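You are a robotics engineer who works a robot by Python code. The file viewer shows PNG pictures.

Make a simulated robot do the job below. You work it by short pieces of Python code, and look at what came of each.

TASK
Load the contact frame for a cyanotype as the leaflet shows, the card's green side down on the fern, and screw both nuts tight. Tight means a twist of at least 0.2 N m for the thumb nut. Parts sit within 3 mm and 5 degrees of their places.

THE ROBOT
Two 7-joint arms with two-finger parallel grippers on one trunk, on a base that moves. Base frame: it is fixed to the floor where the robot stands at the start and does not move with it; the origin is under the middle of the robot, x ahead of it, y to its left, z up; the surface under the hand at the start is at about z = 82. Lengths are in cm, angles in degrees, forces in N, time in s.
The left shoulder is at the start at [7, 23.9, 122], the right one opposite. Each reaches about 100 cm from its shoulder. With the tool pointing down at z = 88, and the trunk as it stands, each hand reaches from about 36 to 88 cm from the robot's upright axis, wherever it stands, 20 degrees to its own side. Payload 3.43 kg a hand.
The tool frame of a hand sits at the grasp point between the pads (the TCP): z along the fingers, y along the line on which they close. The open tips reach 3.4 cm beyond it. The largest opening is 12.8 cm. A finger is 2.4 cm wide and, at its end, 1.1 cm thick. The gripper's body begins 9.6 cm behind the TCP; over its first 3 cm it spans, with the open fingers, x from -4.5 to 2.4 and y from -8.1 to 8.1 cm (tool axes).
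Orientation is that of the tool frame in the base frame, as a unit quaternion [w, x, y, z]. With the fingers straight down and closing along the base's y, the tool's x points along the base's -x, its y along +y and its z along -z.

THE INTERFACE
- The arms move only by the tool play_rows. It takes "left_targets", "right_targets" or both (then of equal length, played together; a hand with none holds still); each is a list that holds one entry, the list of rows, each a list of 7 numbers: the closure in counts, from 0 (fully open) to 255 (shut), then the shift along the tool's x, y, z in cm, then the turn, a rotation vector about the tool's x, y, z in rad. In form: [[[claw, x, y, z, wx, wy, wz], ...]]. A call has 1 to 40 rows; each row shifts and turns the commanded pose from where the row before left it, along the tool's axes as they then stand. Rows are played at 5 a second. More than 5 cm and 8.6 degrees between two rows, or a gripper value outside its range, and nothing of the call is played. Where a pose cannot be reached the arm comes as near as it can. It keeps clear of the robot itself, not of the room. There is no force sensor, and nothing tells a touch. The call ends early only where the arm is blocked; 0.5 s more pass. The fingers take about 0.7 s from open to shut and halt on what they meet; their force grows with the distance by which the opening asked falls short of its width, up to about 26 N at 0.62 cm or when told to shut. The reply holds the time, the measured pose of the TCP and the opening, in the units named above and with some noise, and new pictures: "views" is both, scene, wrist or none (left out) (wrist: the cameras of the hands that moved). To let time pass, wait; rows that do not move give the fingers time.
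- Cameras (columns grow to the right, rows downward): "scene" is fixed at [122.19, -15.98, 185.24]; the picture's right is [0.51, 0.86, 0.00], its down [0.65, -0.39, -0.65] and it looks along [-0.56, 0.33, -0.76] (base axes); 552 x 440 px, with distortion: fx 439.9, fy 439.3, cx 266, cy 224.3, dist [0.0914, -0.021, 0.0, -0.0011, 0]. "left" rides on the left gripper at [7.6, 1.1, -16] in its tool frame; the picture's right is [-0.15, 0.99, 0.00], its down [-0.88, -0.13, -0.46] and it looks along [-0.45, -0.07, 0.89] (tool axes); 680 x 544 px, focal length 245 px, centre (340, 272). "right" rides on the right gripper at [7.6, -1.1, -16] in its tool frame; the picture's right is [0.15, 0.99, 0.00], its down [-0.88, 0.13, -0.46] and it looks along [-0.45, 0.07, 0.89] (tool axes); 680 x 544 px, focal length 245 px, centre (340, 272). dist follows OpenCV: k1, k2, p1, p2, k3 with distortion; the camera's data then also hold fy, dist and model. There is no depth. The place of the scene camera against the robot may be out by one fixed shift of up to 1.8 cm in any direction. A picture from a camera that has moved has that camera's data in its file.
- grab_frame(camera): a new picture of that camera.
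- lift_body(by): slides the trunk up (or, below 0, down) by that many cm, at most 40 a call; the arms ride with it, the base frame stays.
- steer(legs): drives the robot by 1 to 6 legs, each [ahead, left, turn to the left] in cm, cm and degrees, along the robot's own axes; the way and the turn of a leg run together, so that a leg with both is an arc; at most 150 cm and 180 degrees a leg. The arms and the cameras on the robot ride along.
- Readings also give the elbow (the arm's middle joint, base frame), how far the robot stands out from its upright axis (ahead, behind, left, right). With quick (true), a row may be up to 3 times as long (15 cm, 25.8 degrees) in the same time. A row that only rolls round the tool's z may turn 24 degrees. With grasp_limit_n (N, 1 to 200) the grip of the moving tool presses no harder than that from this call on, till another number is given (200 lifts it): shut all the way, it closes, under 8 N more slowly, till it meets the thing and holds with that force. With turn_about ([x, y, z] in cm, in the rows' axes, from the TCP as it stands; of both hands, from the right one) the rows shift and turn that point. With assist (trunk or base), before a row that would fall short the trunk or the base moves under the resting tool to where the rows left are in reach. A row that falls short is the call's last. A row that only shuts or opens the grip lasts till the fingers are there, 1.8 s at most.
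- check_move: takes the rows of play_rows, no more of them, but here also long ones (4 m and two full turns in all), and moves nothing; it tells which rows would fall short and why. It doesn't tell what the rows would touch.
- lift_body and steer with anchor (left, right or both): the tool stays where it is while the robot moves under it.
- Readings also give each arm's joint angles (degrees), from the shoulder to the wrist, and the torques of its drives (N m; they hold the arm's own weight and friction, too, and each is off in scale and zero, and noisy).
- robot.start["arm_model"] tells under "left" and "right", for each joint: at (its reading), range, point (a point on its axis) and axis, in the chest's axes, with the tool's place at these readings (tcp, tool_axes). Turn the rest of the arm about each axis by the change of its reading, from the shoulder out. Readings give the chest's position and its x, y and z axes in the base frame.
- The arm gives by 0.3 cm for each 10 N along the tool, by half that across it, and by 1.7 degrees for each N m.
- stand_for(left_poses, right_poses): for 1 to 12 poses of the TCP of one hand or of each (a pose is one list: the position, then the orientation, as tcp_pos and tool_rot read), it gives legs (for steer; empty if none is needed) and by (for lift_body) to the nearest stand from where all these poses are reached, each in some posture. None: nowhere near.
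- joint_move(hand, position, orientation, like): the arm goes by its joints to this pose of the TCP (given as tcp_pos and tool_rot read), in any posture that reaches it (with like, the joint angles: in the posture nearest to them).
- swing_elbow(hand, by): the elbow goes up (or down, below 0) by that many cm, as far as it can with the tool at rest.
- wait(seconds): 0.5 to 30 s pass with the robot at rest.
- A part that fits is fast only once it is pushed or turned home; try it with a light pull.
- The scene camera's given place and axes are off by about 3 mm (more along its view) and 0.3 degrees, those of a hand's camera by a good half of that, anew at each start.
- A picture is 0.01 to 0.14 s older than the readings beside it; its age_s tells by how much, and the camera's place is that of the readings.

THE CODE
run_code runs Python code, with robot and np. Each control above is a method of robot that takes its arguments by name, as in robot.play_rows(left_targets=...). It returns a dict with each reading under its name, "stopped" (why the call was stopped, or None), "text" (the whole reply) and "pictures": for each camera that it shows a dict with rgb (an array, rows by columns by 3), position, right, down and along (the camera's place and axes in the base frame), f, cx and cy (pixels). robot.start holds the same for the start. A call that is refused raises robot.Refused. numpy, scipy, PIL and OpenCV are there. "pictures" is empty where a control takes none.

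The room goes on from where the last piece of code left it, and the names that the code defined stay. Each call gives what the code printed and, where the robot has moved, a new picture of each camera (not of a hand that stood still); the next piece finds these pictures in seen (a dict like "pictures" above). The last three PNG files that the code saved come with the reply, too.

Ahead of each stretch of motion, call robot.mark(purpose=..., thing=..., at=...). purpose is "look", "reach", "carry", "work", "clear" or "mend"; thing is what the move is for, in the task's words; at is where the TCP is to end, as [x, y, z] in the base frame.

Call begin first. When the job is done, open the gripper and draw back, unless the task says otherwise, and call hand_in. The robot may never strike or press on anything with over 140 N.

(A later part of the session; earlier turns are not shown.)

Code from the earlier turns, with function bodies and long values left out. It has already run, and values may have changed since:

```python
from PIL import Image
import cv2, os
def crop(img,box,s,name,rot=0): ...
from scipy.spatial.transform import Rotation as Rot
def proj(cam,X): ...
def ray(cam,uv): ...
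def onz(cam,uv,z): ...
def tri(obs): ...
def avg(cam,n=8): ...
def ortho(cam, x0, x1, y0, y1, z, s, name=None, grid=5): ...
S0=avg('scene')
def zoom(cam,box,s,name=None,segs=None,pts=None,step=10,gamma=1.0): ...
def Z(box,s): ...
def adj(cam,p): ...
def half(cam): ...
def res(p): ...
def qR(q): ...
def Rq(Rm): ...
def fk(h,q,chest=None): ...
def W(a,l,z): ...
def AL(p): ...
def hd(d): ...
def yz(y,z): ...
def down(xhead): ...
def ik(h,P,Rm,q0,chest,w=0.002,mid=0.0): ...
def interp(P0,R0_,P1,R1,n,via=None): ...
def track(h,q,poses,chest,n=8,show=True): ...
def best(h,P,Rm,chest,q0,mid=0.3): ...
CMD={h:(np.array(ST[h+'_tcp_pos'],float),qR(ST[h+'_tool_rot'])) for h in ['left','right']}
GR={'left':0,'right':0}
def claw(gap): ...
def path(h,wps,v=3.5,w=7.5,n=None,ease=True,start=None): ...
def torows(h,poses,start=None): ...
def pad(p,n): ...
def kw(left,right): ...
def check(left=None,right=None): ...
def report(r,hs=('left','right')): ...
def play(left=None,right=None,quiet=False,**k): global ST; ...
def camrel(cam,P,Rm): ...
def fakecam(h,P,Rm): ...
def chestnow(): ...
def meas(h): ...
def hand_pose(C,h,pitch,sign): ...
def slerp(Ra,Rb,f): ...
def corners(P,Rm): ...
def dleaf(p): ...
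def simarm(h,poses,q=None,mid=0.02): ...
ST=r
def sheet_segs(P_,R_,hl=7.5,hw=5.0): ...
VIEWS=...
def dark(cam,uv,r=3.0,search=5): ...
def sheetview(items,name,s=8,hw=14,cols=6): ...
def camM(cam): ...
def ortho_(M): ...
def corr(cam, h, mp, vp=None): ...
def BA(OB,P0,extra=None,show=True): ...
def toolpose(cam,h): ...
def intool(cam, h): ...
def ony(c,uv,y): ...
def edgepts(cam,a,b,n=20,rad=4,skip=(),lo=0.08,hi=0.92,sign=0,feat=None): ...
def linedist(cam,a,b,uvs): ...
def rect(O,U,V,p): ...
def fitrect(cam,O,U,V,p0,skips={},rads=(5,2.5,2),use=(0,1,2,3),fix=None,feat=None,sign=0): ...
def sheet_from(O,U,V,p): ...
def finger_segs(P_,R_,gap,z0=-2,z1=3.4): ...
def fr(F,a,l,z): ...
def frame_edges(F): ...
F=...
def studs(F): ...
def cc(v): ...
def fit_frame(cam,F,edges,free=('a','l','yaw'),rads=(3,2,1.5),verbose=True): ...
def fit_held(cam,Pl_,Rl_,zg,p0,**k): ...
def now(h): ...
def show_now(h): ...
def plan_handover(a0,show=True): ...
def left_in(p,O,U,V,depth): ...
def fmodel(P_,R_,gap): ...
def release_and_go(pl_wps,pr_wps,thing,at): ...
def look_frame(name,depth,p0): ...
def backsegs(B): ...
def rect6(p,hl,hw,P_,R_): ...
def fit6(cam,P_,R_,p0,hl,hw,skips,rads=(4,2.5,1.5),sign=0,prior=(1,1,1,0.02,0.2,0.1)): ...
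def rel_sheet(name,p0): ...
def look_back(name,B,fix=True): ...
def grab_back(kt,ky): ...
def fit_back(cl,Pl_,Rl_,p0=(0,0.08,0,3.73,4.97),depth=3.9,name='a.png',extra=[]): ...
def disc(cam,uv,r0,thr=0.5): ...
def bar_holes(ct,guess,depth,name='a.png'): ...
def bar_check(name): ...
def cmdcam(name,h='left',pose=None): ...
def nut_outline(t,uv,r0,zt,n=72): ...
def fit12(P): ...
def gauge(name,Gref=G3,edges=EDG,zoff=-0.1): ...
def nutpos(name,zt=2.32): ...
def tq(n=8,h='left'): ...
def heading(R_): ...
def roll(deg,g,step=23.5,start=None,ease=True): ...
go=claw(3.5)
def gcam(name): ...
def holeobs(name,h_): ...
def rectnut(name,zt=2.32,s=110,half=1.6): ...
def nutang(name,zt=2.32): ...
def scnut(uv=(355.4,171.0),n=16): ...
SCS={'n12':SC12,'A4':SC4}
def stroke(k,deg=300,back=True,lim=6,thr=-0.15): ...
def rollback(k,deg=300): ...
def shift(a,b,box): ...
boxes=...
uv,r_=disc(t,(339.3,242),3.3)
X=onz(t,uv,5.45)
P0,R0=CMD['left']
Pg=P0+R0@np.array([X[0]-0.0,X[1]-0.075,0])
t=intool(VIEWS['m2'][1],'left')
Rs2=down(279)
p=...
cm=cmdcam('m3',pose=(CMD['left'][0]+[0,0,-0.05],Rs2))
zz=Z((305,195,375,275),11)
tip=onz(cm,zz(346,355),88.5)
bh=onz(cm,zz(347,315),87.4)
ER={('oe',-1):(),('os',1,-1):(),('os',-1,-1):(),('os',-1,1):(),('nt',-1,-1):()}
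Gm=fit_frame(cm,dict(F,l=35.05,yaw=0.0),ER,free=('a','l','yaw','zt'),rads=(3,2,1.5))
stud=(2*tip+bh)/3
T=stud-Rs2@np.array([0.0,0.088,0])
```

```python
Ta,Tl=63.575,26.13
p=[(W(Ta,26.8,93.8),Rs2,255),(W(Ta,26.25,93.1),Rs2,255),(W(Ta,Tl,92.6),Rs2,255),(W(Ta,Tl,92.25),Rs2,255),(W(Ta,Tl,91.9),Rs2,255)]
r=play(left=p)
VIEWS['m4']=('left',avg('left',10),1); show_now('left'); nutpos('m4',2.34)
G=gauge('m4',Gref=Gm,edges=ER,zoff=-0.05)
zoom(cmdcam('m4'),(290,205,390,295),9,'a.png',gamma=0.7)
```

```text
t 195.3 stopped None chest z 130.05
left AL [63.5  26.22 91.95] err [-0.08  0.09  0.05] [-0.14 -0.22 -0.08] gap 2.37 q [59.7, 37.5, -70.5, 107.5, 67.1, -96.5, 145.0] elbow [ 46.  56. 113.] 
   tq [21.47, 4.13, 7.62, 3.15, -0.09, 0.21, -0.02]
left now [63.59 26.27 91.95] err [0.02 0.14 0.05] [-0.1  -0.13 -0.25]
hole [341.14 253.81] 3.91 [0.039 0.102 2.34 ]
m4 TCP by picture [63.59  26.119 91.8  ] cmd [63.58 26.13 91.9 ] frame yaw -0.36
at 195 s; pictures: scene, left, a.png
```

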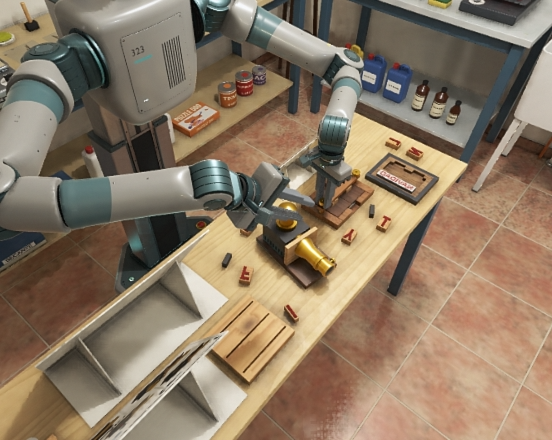

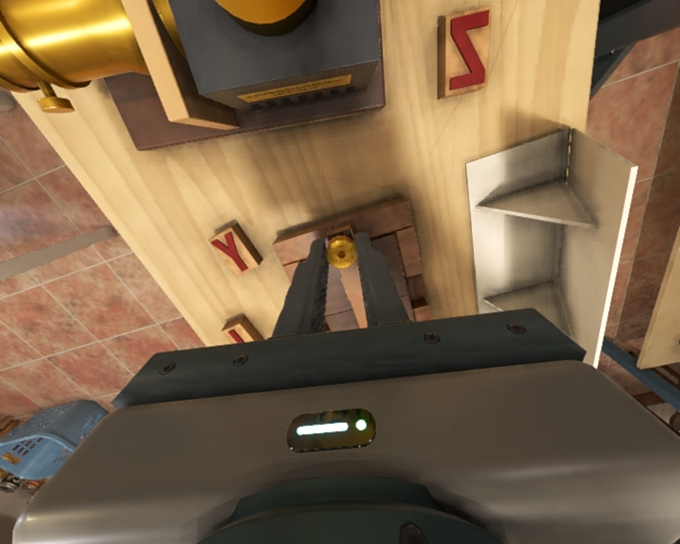

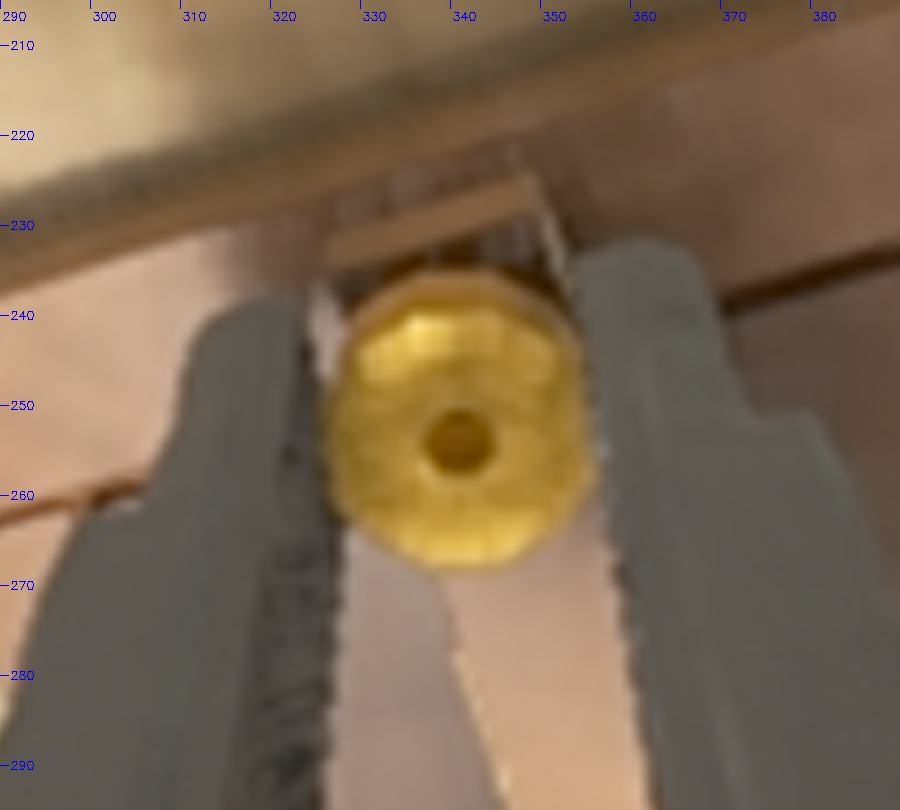

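```python
robot.mark(purpose='work',thing='second thumb nut',at=W(Ta,Tl,91.0).tolist())
P2=W(Ta,Tl,91.35)
p=[(W(Ta,Tl,91.6),Rs2,255),(P2,Rs2,255)]+roll(300,255,start=(P2,Rs2)); check(left=p)
r=play(left=p)
VIEWS['B1e']=('left',avg('left',10),1); show_now('left'); nutpos('B1e',2.34)
zoom(cmdcam('B1e'),(290,205,390,295),9,'a.png',gamma=0.7)
s_=avg('scene',12); print({n:shift(SCS['A6'],s_,b).tolist() for n,b in boxes.items() if n in('frame near-right','chase')})
```

```text
every row is in reach
t 199.0 stopped None chest z 129.98
left AL [63.61 26.24 91.39] err [0.04 0.11 0.04] [ 0.2  -0.11  0.13] gap 2.37 q [79.9, 38.6, -99.6, 107.0, 77.3, -77.5, -148.7] elbow [ 49.  56. 123.] 
   tq [21.68, -0.04, 7.11, 0.82, -0.21, 0.74, -0.08]
left now [63.6  26.2  91.62] err [0.03 0.07 0.27] [ 0.24 -0.1   0.06]
hole [341.06 254.18] 3.71 [0.008 0.092 2.34 ]
{'frame near-right': [0.0, 0.0], 'chase': [0.0, -0.0]}
at 199 s; pictures: scene, left, a.png
```

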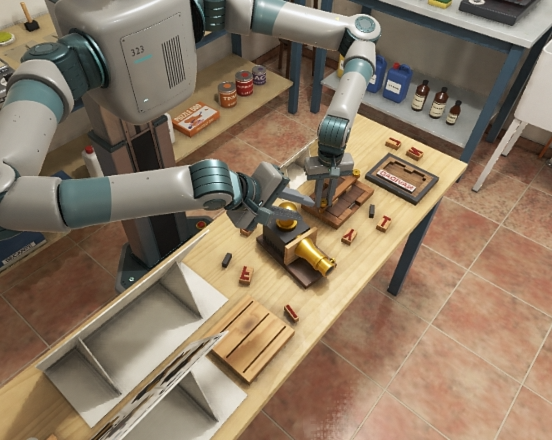

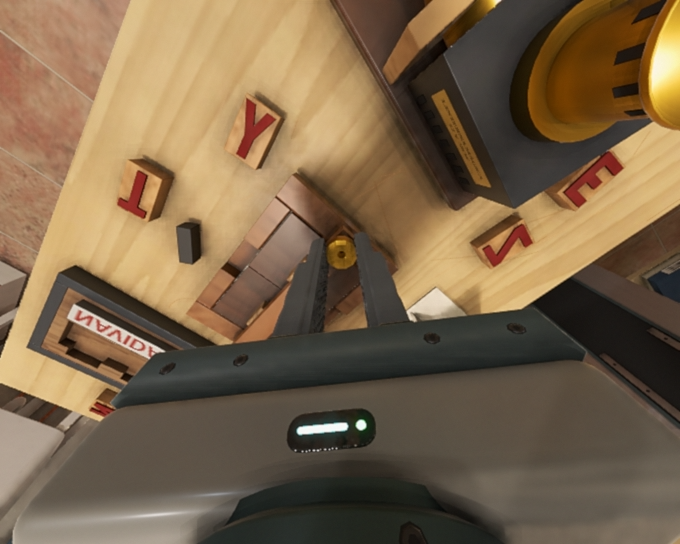

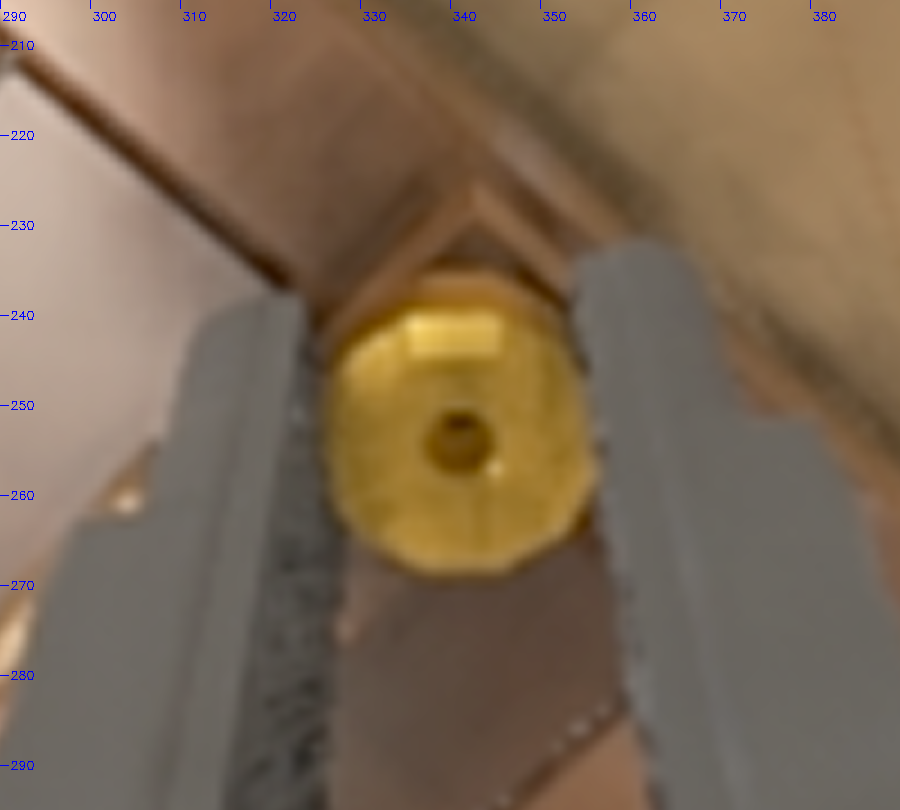

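```python
HB={}
def holeB(name):
    P_,R_=CMD['left']; cam=cmdcam(name,pose=(P_+[0,0,-0.05],R_))
    G=fit_frame(cam,Gm,ER,free=('a','l','yaw','zt'),rads=(4,2,1.5),verbose=False)
    Rz=Rot.from_rotvec([0,0,Gm['yaw']-G['yaw']]).as_matrix(); o=dict(cam)
    mp=lambda X: Rz@(X-W(G['a'],G['l'],G['zt']))+W(Gm['a'],Gm['l'],Gm['zt'])
    o['position']=mp(cam['position'])
    for k in ['right','down','along']: o[k]=Rz@cam[k]
    t=intool(VIEWS[name][1],'left'); uv,r_=disc(t,proj(t,[0,0.08,2.32]),3.7); X=AL(onz(o,uv,89.2)); HB[name]=X
    print(name,'TCP',AL(mp(P_+[0,0,-0.05])).round(3),'yaw',round(np.degrees(G['yaw']),2),'hole on 89.2',X.round(3),'in tool',onz(t,uv,2.34).round(3))
def rollbackB(k,deg=300,P1=None):
    P_,R_=CMD['left']; p=[]
    if P1 is not None: P_=P1; p=[(P_,R_,255)]
    r=play(left=p+[(P_,R_,go)]+roll(-deg,go,start=(P_,R_)),quiet=True); print('open',r['left_finger_gap'],r['left_joint torques'])
    VIEWS[f'{k}s']=('left',avg('left',10),1); holeB(f'{k}s'); print(nutang(f'{k}s'))
    s_=avg('scene',12); SCS[k]=s_; print({n:shift(SCS['A6'],s_,b).tolist() for n,b in boxes.items() if n in('frame near-right','frame far-left corner')})
rollbackB('B1',P1=W(Ta,Tl+0.03,91.45))
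zoom(cmdcam('B1s'),(290,205,390,295),9,'a.png',gamma=0.7)
```

```text
open 3.52 [21.39, 3.69, 7.88, 3.3, -0.08, 0.1, 0.02]
B1s TCP [63.63  26.108 91.345] yaw -0.49 hole on 89.2 [63.486 26.14  89.2  ] in tool [-0.091  0.138  2.34 ]
(np.float64(1.287), np.float64(0.022), np.float64(3.0))
{'frame far-left corner': [0.02, 0.5], 'frame near-right': [-0.1, -0.02]}
at 203 s; pictures: scene, left, a.png
```

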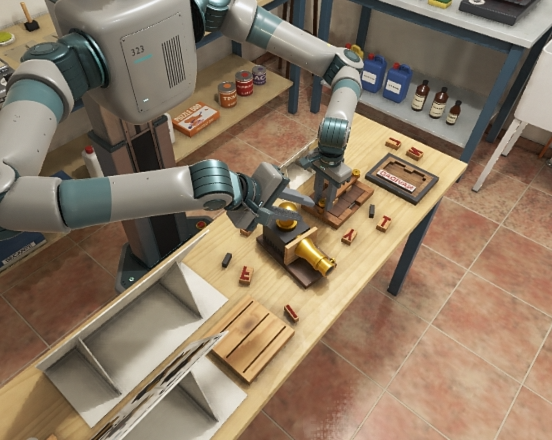

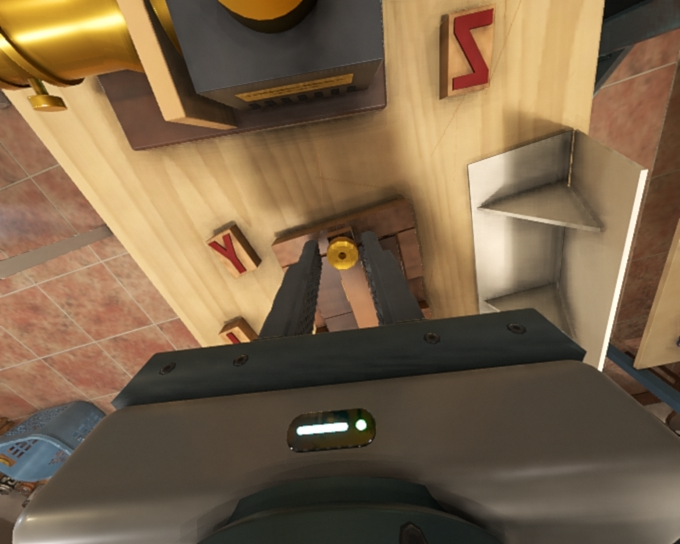

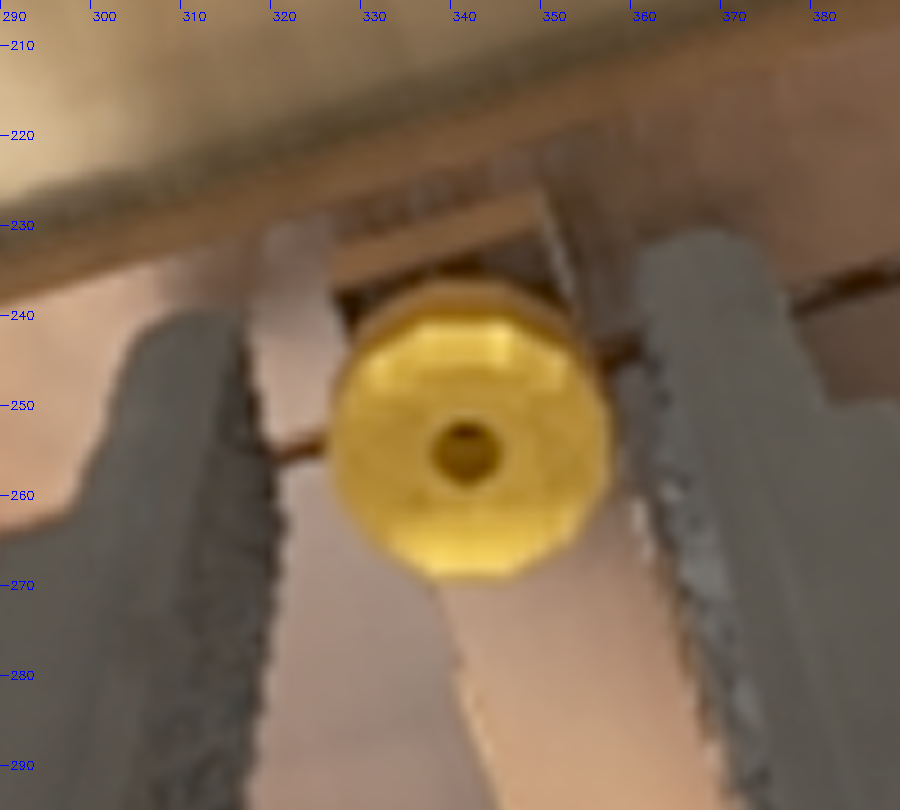

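```python
def strokeB(k,deg=300,lim=7,thr=-0.16,P1=None):
    P_,R_=CMD['left']
    r=play(left=[(P_,R_,255)]+roll(deg,255),grasp_limit_n=lim)
    VIEWS[f'{k}e']=('left',avg('left',6),1)
    if r['left_joint torques'][6]<thr: return False
    s_=avg('scene',8); sh=shift(SCS['A6'],s_,boxes['frame near-right'])
    if np.abs(sh).max()>0.8: print('frame moved',sh); return False
    rollbackB(k,deg,P1=P1); return True
ok=strokeB('B2') and strokeB('B3',P1=W(Ta,Tl+0.03,91.3)) and strokeB('B4'); print(ok)
ims=[rectnut(n,s=80) for n in ['B1s','B2s','B3s','B4s'] if n in VIEWS]
Image.fromarray((255*(np.hstack(ims)/255.)**0.7).astype(np.uint8)).save('a.png')
```

```text
t 207.5 stopped None chest z 130.29
left AL [63.63 26.17 91.31] err [ 0.06  0.01 -0.14] [-0.16 -0.04 -0.09] gap 2.54 q [80.0, 38.7, -100.3, 106.9, 77.2, -76.4, -149.0] elbow [ 49.  56. 123.] 
   tq [23.27, 1.0, 7.87, 1.92, 0.17, 0.1, -0.1]
open 3.56 [21.39, 3.71, 7.86, 3.41, -0.09, 0.16, 0.02]
B2s TCP [63.578 26.197 91.315] yaw -0.28 hole on 89.2 [63.464 26.096 89.2  ] in tool [0.024 0.083 2.34 ]
(np.float64(1.295), np.float64(0.012), np.float64(22.9))
{'frame far-left corner': [-0.1, 0.3], 'frame near-right': [0.0, 0.04]}
t 215.8 stopped None chest z 130.51
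left AL [63.56 26.21 91.21] err [-0.02  0.05 -0.24] [ 0.21  0.14 -0.2 ] gap 2.38 q [79.7, 38.5, -100.1, 106.7, 77.0, -76.8, -149.1] elbow [ 49.  56. 123.] 
   tq [24.44, 2.12, 8.36, 0.25, -0.42, -0.23, -0.09]
open 3.51 [21.55, 3.53, 7.71, 2.97, -0.02, 0.06, 0.0]
B3s TCP [63.625 26.207 91.22 ] yaw -0.49 hole on 89.2 [63.45  26.077 89.2  ] in tool [0.022 0.136 2.34 ]
(np.float64(1.288), np.float64(0.006), np.float64(22.1))
{'frame far-left corner': [0.02, 0.24], 'frame near-right': [-0.27, 0.0]}
t 224.1 stopped None chest z 130.24
left AL [63.59 26.24 91.23] err [ 0.02  0.08 -0.07] [0.06 0.1  0.02] gap 2.53 q [79.7, 38.6, -100.1, 106.8, 77.1, -76.7, -148.9] elbow [ 49.  56. 123.] 
   tq [23.56, 1.43, 7.8, 1.57, -0.1, 0.01, -0.1]
open 3.55 [21.4, 3.79, 7.67, 3.24, -0.06, 0.13, -0.01]
B4s TCP [63.644 26.252 91.202] yaw 0.05 hole on 89.2 [63.445 26.04  89.2  ] in tool [0.101 0.143 2.34 ]
(np.float64(1.289), np.float64(0.007), np.float64(25.5))
{'frame far-left corner': [0.0, 1.45], 'frame near-right': [-0.07, 0.12]}
True
at 228 s; pictures: scene, a.png
```

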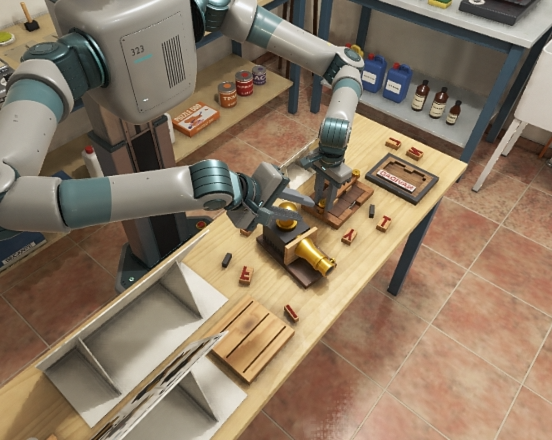

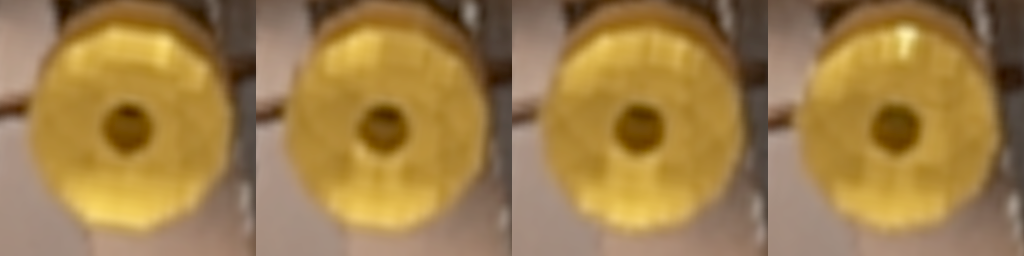

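```python
ok=strokeB('B5',lim=6); print(ok)
ims=[rectnut(n,s=80) for n in ['B3s','B4s','B5e','B5s'] if n in VIEWS]
Image.fromarray((255*(np.hstack(ims)/255.)**0.7).astype(np.uint8)).save('a.png')
```

```text
t 232.4 stopped None chest z 130.45
left AL [63.59 26.13 91.24] err [ 0.01 -0.03 -0.06] [0.01 0.26 0.02] gap 2.57 q [79.6, 38.6, -100.0, 106.6, 77.1, -76.7, -149.1] elbow [ 49.  56. 123.] 
   tq [23.46, 2.18, 8.44, 0.46, -0.5, -0.2, -0.08]
open 3.56 [21.38, 3.53, 7.68, 3.35, -0.1, 0.12, 0.0]
B5s TCP [63.558 26.278 91.171] yaw -0.51 hole on 89.2 [63.444 26.019 89.2  ] in tool [0.12 0.05 2.34]
(np.float64(1.266), np.float64(0.005), np.float64(17.2))
{'frame far-left corner': [0.11, 0.37], 'frame near-right': [-0.18, 0.09]}
True
at 236 s; pictures: scene, a.png
```

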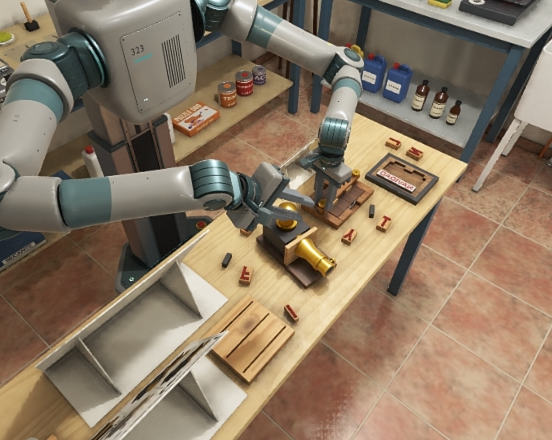

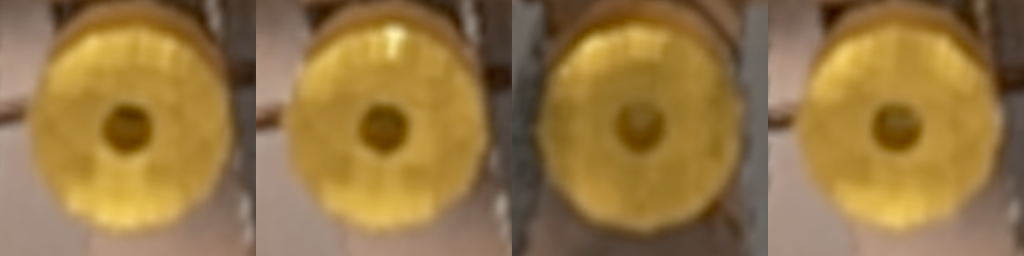

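```python
_,R_=CMD['left']; P1=W(63.565,26.07,91.3); P2=W(63.565,26.07,90.98)
p=[(P1,R_,go),(P1,R_,255),(P2,R_,255)]+[(P2,R_@Rot.from_rotvec([0,0,np.radians(a)]).as_matrix(),255) for a in (10,20,30)]
r=play(left=p,grasp_limit_n=26)
VIEWS['B6a']=('left',avg('left',8),1); print(nutang('B6a')); nutpos('B6a')
s_=avg('scene',12); print({n:shift(SCS['B5'],s_,b).tolist() for n,b in boxes.items() if n in('frame near-right','frame far-left corner','nut')})
G=gauge('B6a',Gref=Gm,edges=ER,zoff=-0.05)
zoom(cmdcam('B6a'),(290,205,390,295),9,'a.png',gamma=0.7)
```

```text
t 238.2 stopped None chest z 130.23
left AL [63.45 26.11 91.31] err [-0.11  0.04  0.33] [0.16 0.28 0.64] gap 2.32 q [62.9, 38.1, -76.1, 106.6, 68.8, -92.6, 116.7] elbow [ 47.  56. 115.] 
   tq [20.12, 4.03, 5.77, 1.63, -0.48, 0.52, -0.25]
(np.float64(1.305), np.float64(0.019), np.float64(8.7))
hole [340.75 254.88] 3.29 [-0.04   0.058  2.32 ]
{'frame far-left corner': [-0.0, 0.0], 'frame near-right': [0.0, 0.01], 'nut': [0.0, -0.0]}
B6a TCP by picture [63.425 26.096 91.147] cmd [63.56 26.07 90.98] frame yaw -0.72
at 238 s; pictures: scene, left, a.png
```

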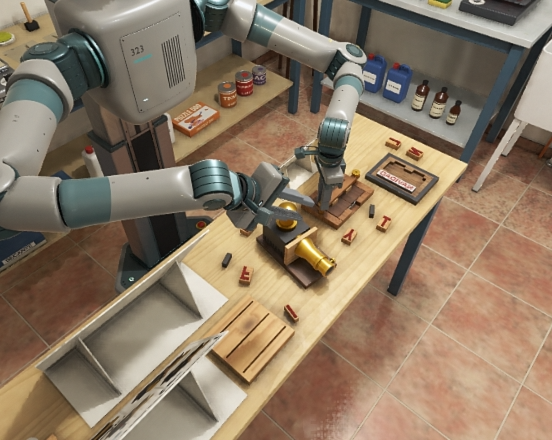

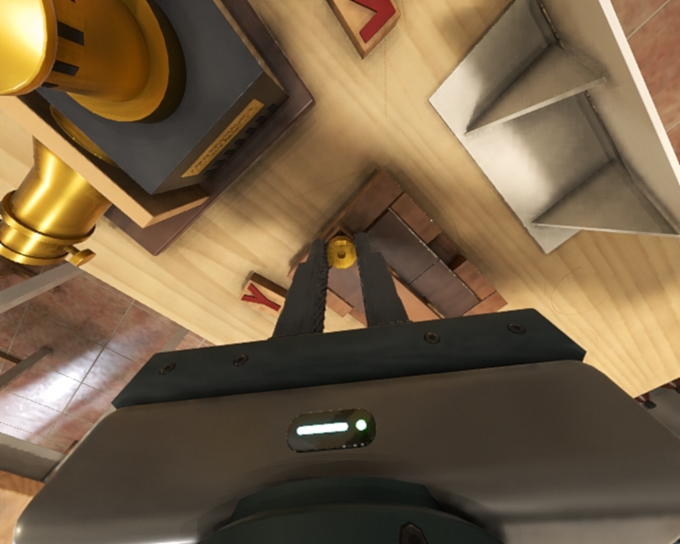

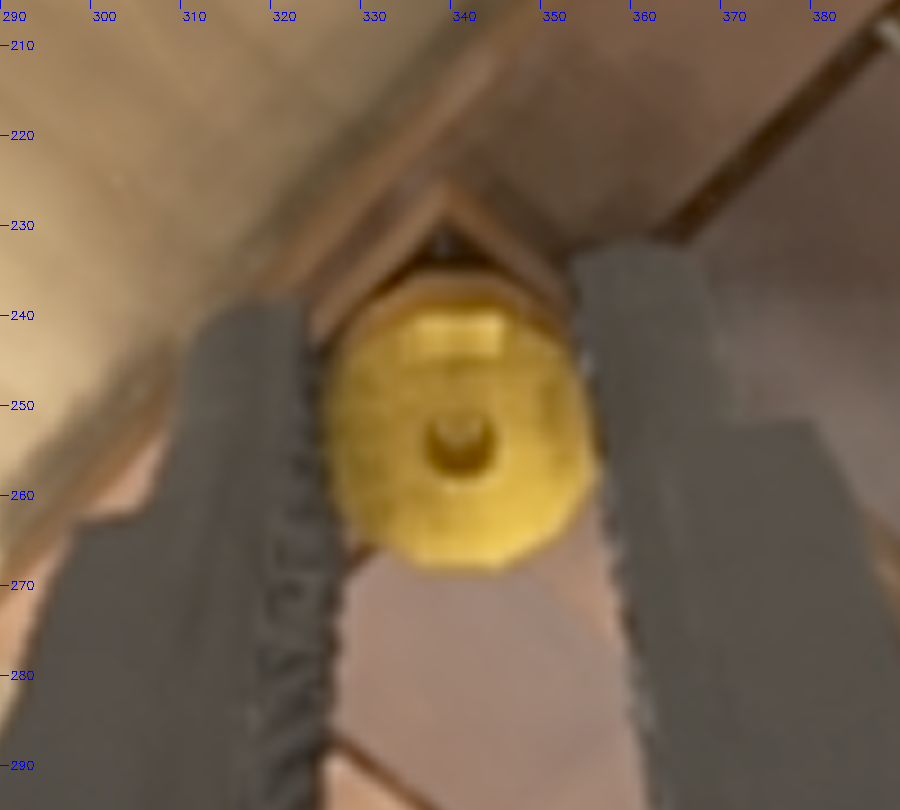

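```python
P_,R_=CMD['left']
r=play(left=[(P_,R_@Rot.from_rotvec([0,0,np.radians(a)]).as_matrix(),255) for a in (8,18,28,38,45)])
VIEWS['B6b']=('left',avg('left',8),1); print(nutang('B6b')); nutpos('B6b')
s_=avg('scene',12); print({n:shift(SCS['B5'],s_,b).tolist() for n,b in boxes.items() if n in('frame near-right','frame far-left corner','nut')})
ims=[rectnut(n,s=110) for n in ['B6a','B6b'] if n in VIEWS]
Image.fromarray((255*(np.hstack(ims)/255.)**0.7).astype(np.uint8)).save('a.png')
```

```text
t 239.7 stopped None chest z 130.31
left AL [63.44 26.16 91.29] err [-0.13  0.09  0.31] [0.14 0.21 0.71] gap 2.32 q [66.2, 38.6, -81.1, 106.5, 70.6, -89.4, 72.9] elbow [ 47.  56. 116.] 
   tq [21.29, 1.72, 6.86, 1.42, -0.6, 0.8, -0.34]
(np.float64(1.267), np.float64(0.021), np.float64(10.5))
hole [341.09 254.28] 3.73 [0.007 0.094 2.32 ]
{'frame far-left corner': [-0.0, 0.0], 'frame near-right': [0.0, -0.0], 'nut': [0.01, 0.04]}
at 240 s; pictures: scene, left, a.png
```

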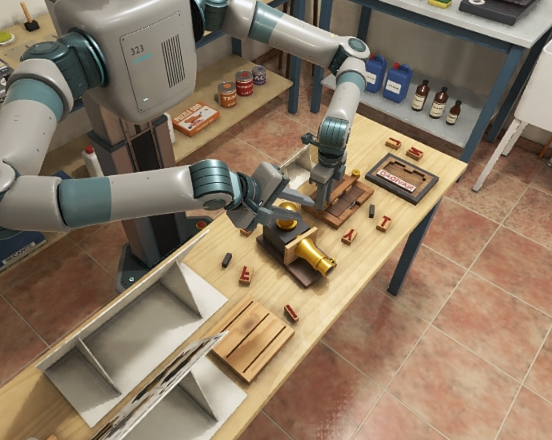

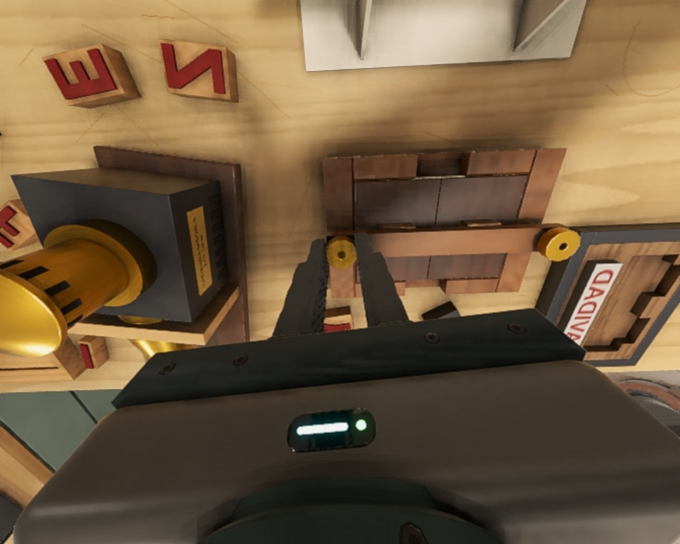

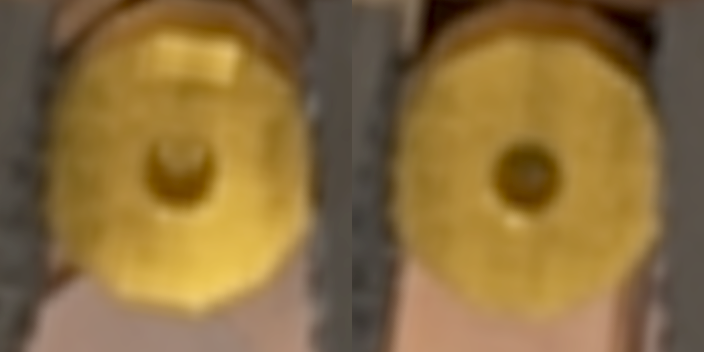

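```python
P_,R_=CMD['left']
r=play(left=[(P_,R_@Rot.from_rotvec([0,0,np.radians(a)]).as_matrix(),255) for a in (8,16)])
VIEWS['B6c']=('left',avg('left',8),1); print(nutang('B6c')); nutpos('B6c')
s_=avg('scene',12); print({n:shift(SCS['B5'],s_,b).tolist() for n,b in boxes.items() if n in('frame near-right','frame far-left corner','nut')})
zoom(cmdcam('B6c'),(300,120,620,340),3.5,'a.png',gamma=0.75)
print(AL(CMD['right'][0]), ST['right_joint angles'] if 'right_joint angles' in ST else None)
```

```text
t 240.7 stopped None chest z 130.31
left AL [63.39 26.12 91.12] err [-0.17  0.05  0.14] [0.09 0.33 1.06] gap 2.33 q [67.2, 38.7, -82.4, 106.6, 71.1, -88.5, 57.6] elbow [ 47.  56. 117.] 
   tq [21.14, 0.79, 6.77, 2.26, -0.01, 0.81, -0.4]
(np.float64(1.274), np.float64(0.016), np.float64(15.0))
hole [341.09 254.31] 3.7 [0.005 0.093 2.32 ]
{'frame far-left corner': [0.0, -0.0], 'frame near-right': [-0.0, 0.0], 'nut': [0.0, 0.01]}
[ 74.  -3. 118.] [97.0, 47.3, -95.1, 101.9, -65.8, 42.0, 63.9]
at 241 s; pictures: scene, left, a.png
```

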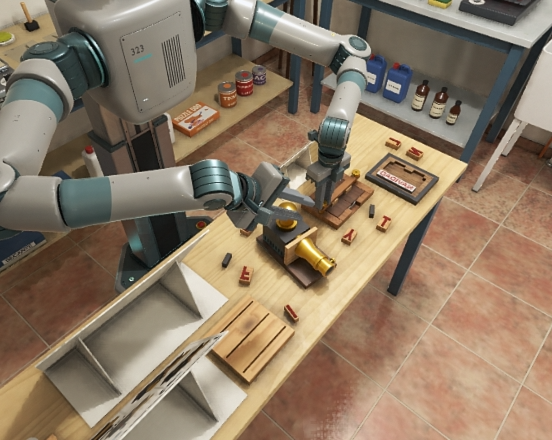

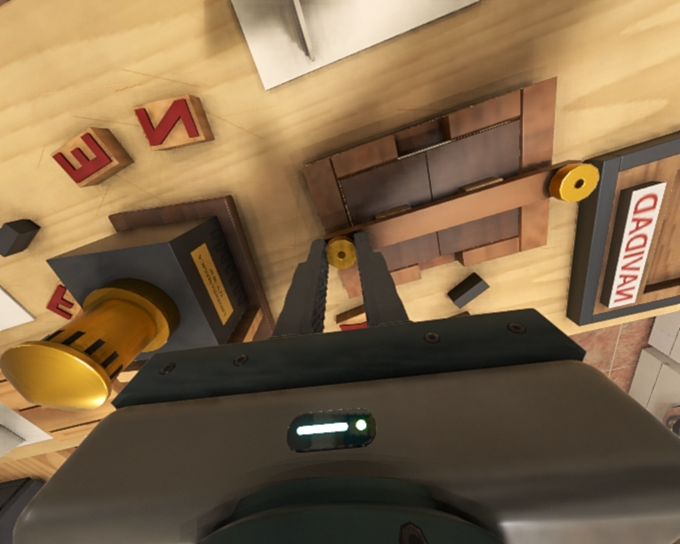

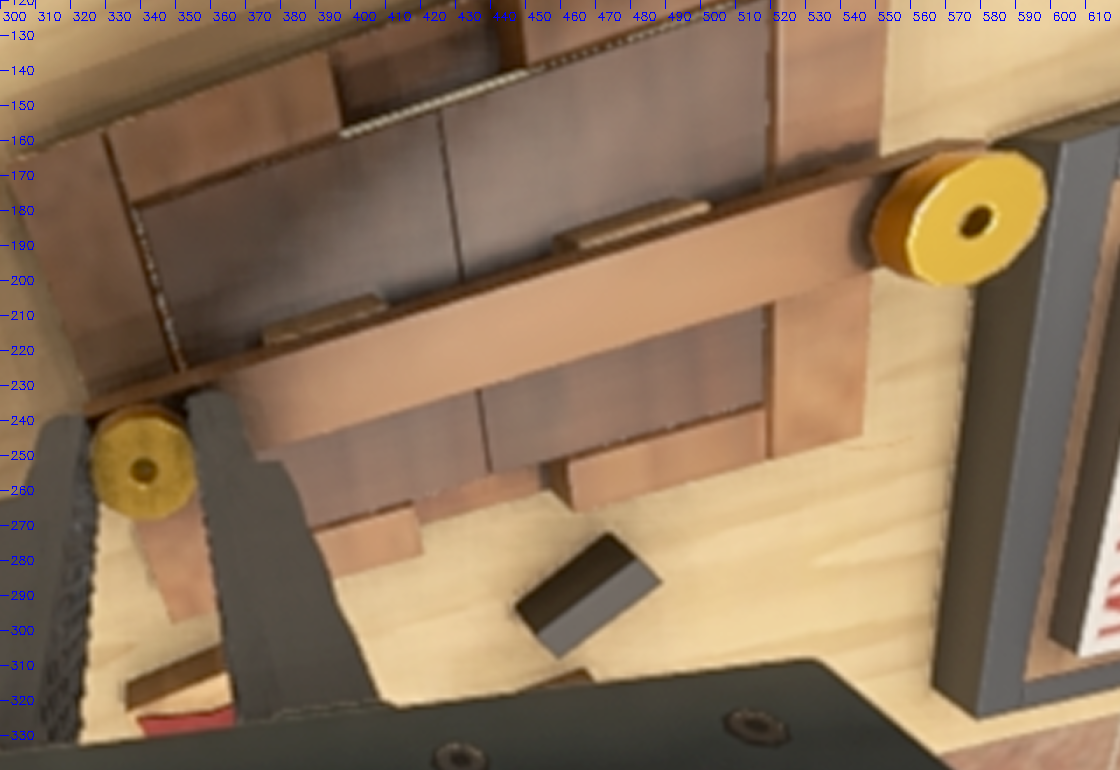

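```python
P_,R_=CMD['left']; g=claw(4.5)
robot.mark(purpose='clear',thing='second thumb nut',at=W(64,38,109).tolist())
P1=W(63.53,26.08,91.25)
r=play(left=[(P1,R_,255),(P1,R_,g)],quiet=True,grasp_limit_n=200); print(r['left_finger_gap'],r['left_joint torques'])
p=path('left',[(W(63.55,26.2,95.0),R_,g),(W(64,30,103),R_,claw(8)),(W(65,38,108),down(198.6),0)],v=3.5)
PR,RR=CMD['right']; pr=[(PR,RR,GR['right']*max(0,1-(i+1)/4)) for i in range(len(p))]
check(left=p,right=pr)
r=play(left=p,right=pr)
VIEWS['z1']=('left',avg('left',10),1); SZ=avg('scene',16)
c=cc('z1'); uv=proj(c,W(63.6,35,86)); print(uv)
zoom(c,(int(uv[0])-100,int(uv[1])-75,int(uv[0])+100,int(uv[1])+75),5,'a.png',gamma=0.8)
zoom(SZ,(290,155,390,240),10,'b.png',gamma=0.75)
s0=S0['rgb'] if isinstance(S0,dict) else S0
Image.fromarray(np.hstack([cv2.resize(x[100:440,0:500],None,fx=1.6,fy=1.6,interpolation=cv2.INTER_CUBIC) for x in (s0,SZ['rgb'])])).save('c.png')
```

```text
4.53 [22.02, 3.58, 8.01, 2.59, -0.06, 0.22, -0.06]
every row is in reach
t 244.2 stopped None chest z 130.24
left AL [ 64.96  38.17 108.07] err [-0.04  0.17  0.07] [-0.23  0.04 -0.18] gap 12.78 q [79.7, 52.2, -73.2, 108.7, 86.7, -99.8, 55.3] elbow [ 43.  64. 126.] 
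   tq [21.34, 2.14, 8.23, 0.72, 0.0, 0.01, 0.01]
right AL [ 73.98  -2.99 118.27] err [-0.02  0.01  0.27] [-0.13  0.25 -0.16] gap 12.78 q [97.0, 47.4, -95.0, 101.9, -65.6, 42.2, 63.8] elbow [ 45. -45. 134.] 
   tq [23.65, -1.83, 10.37, 0.22, 0.11, -0.8, -0.04]
[319.05417697 197.4869747 ]
at 244 s; pictures: scene, right, left, a.png, b.png, c.png
```

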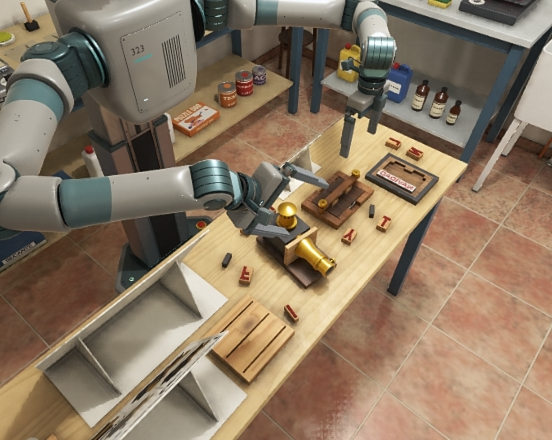

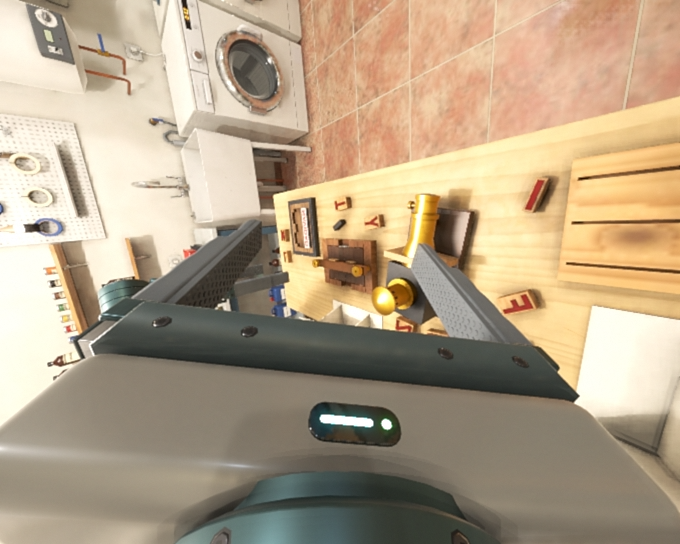

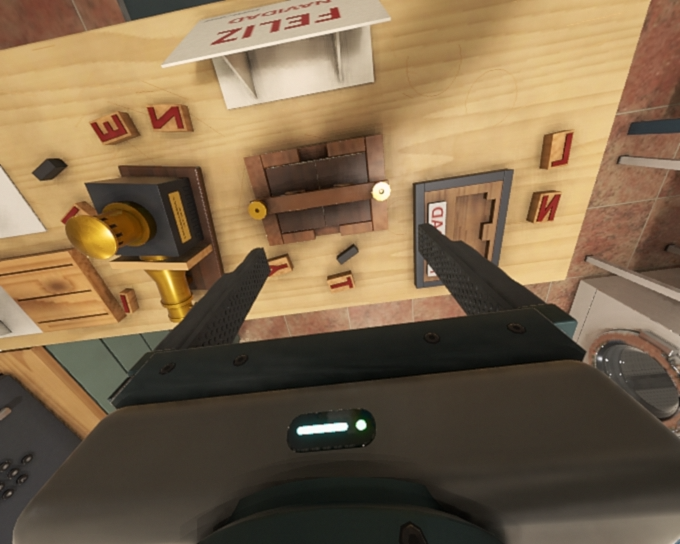

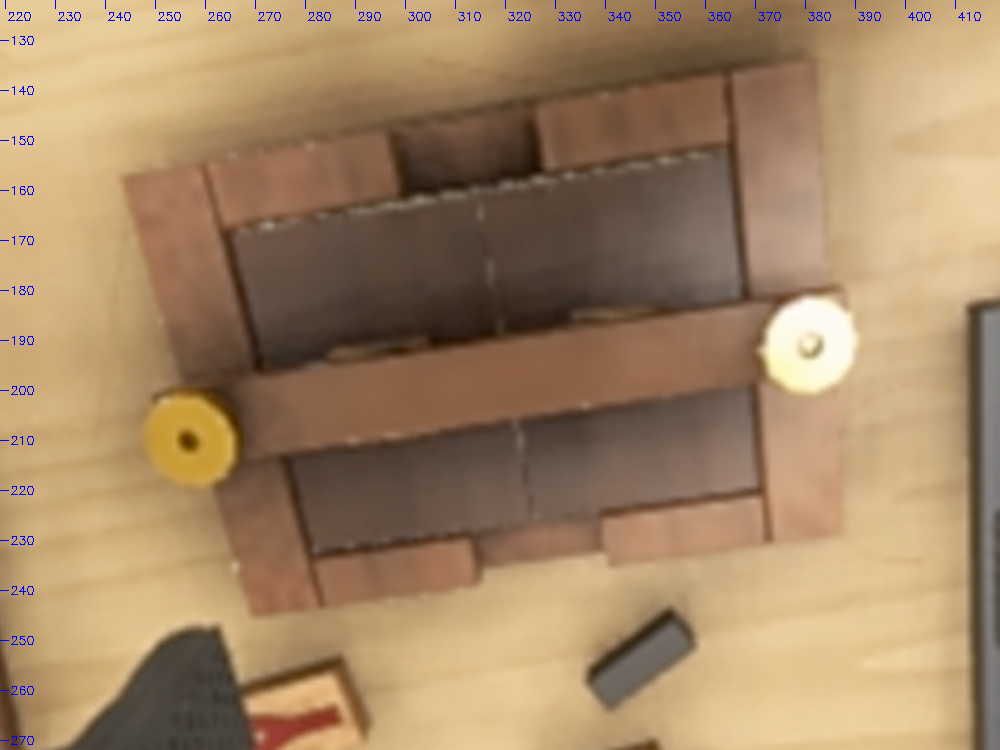

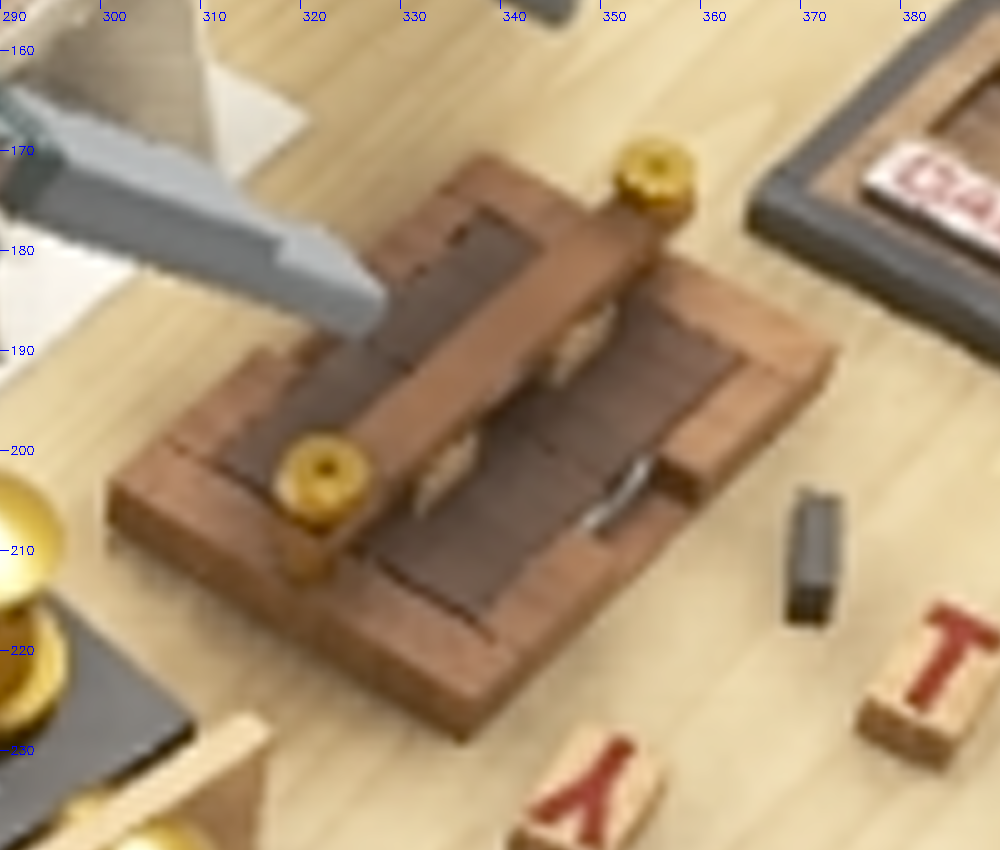

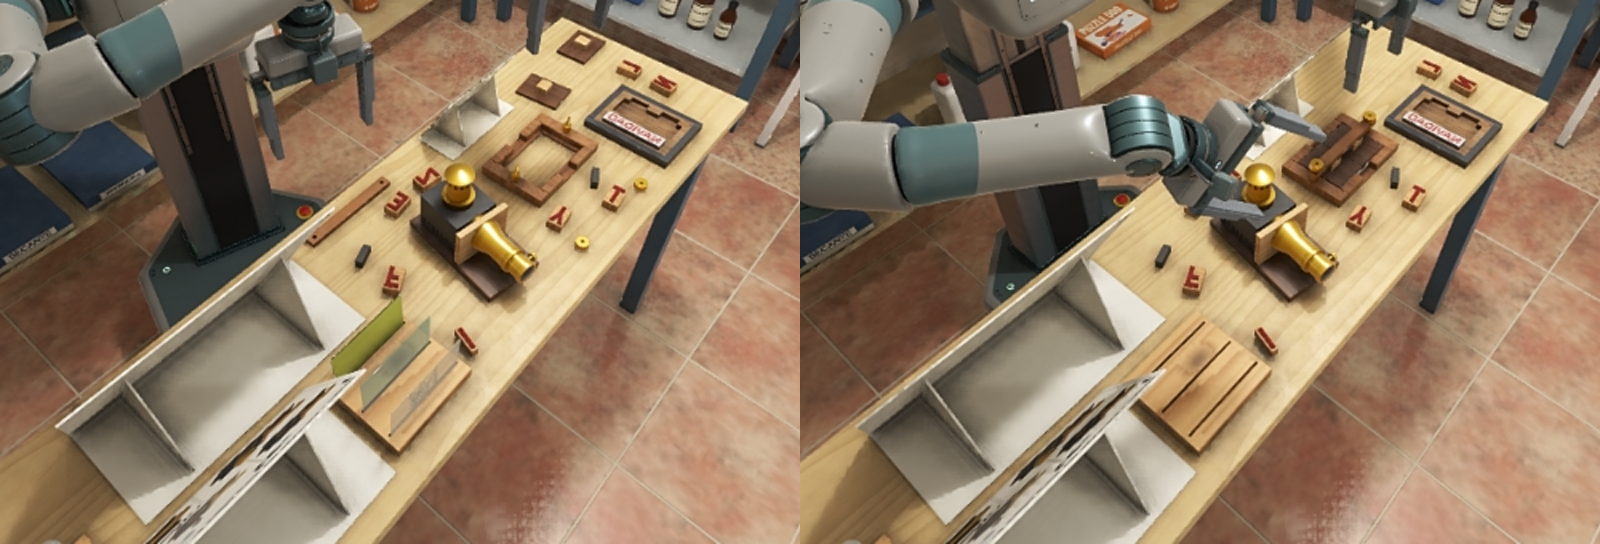

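Request:
hand_in()

```text
Handed in.
```

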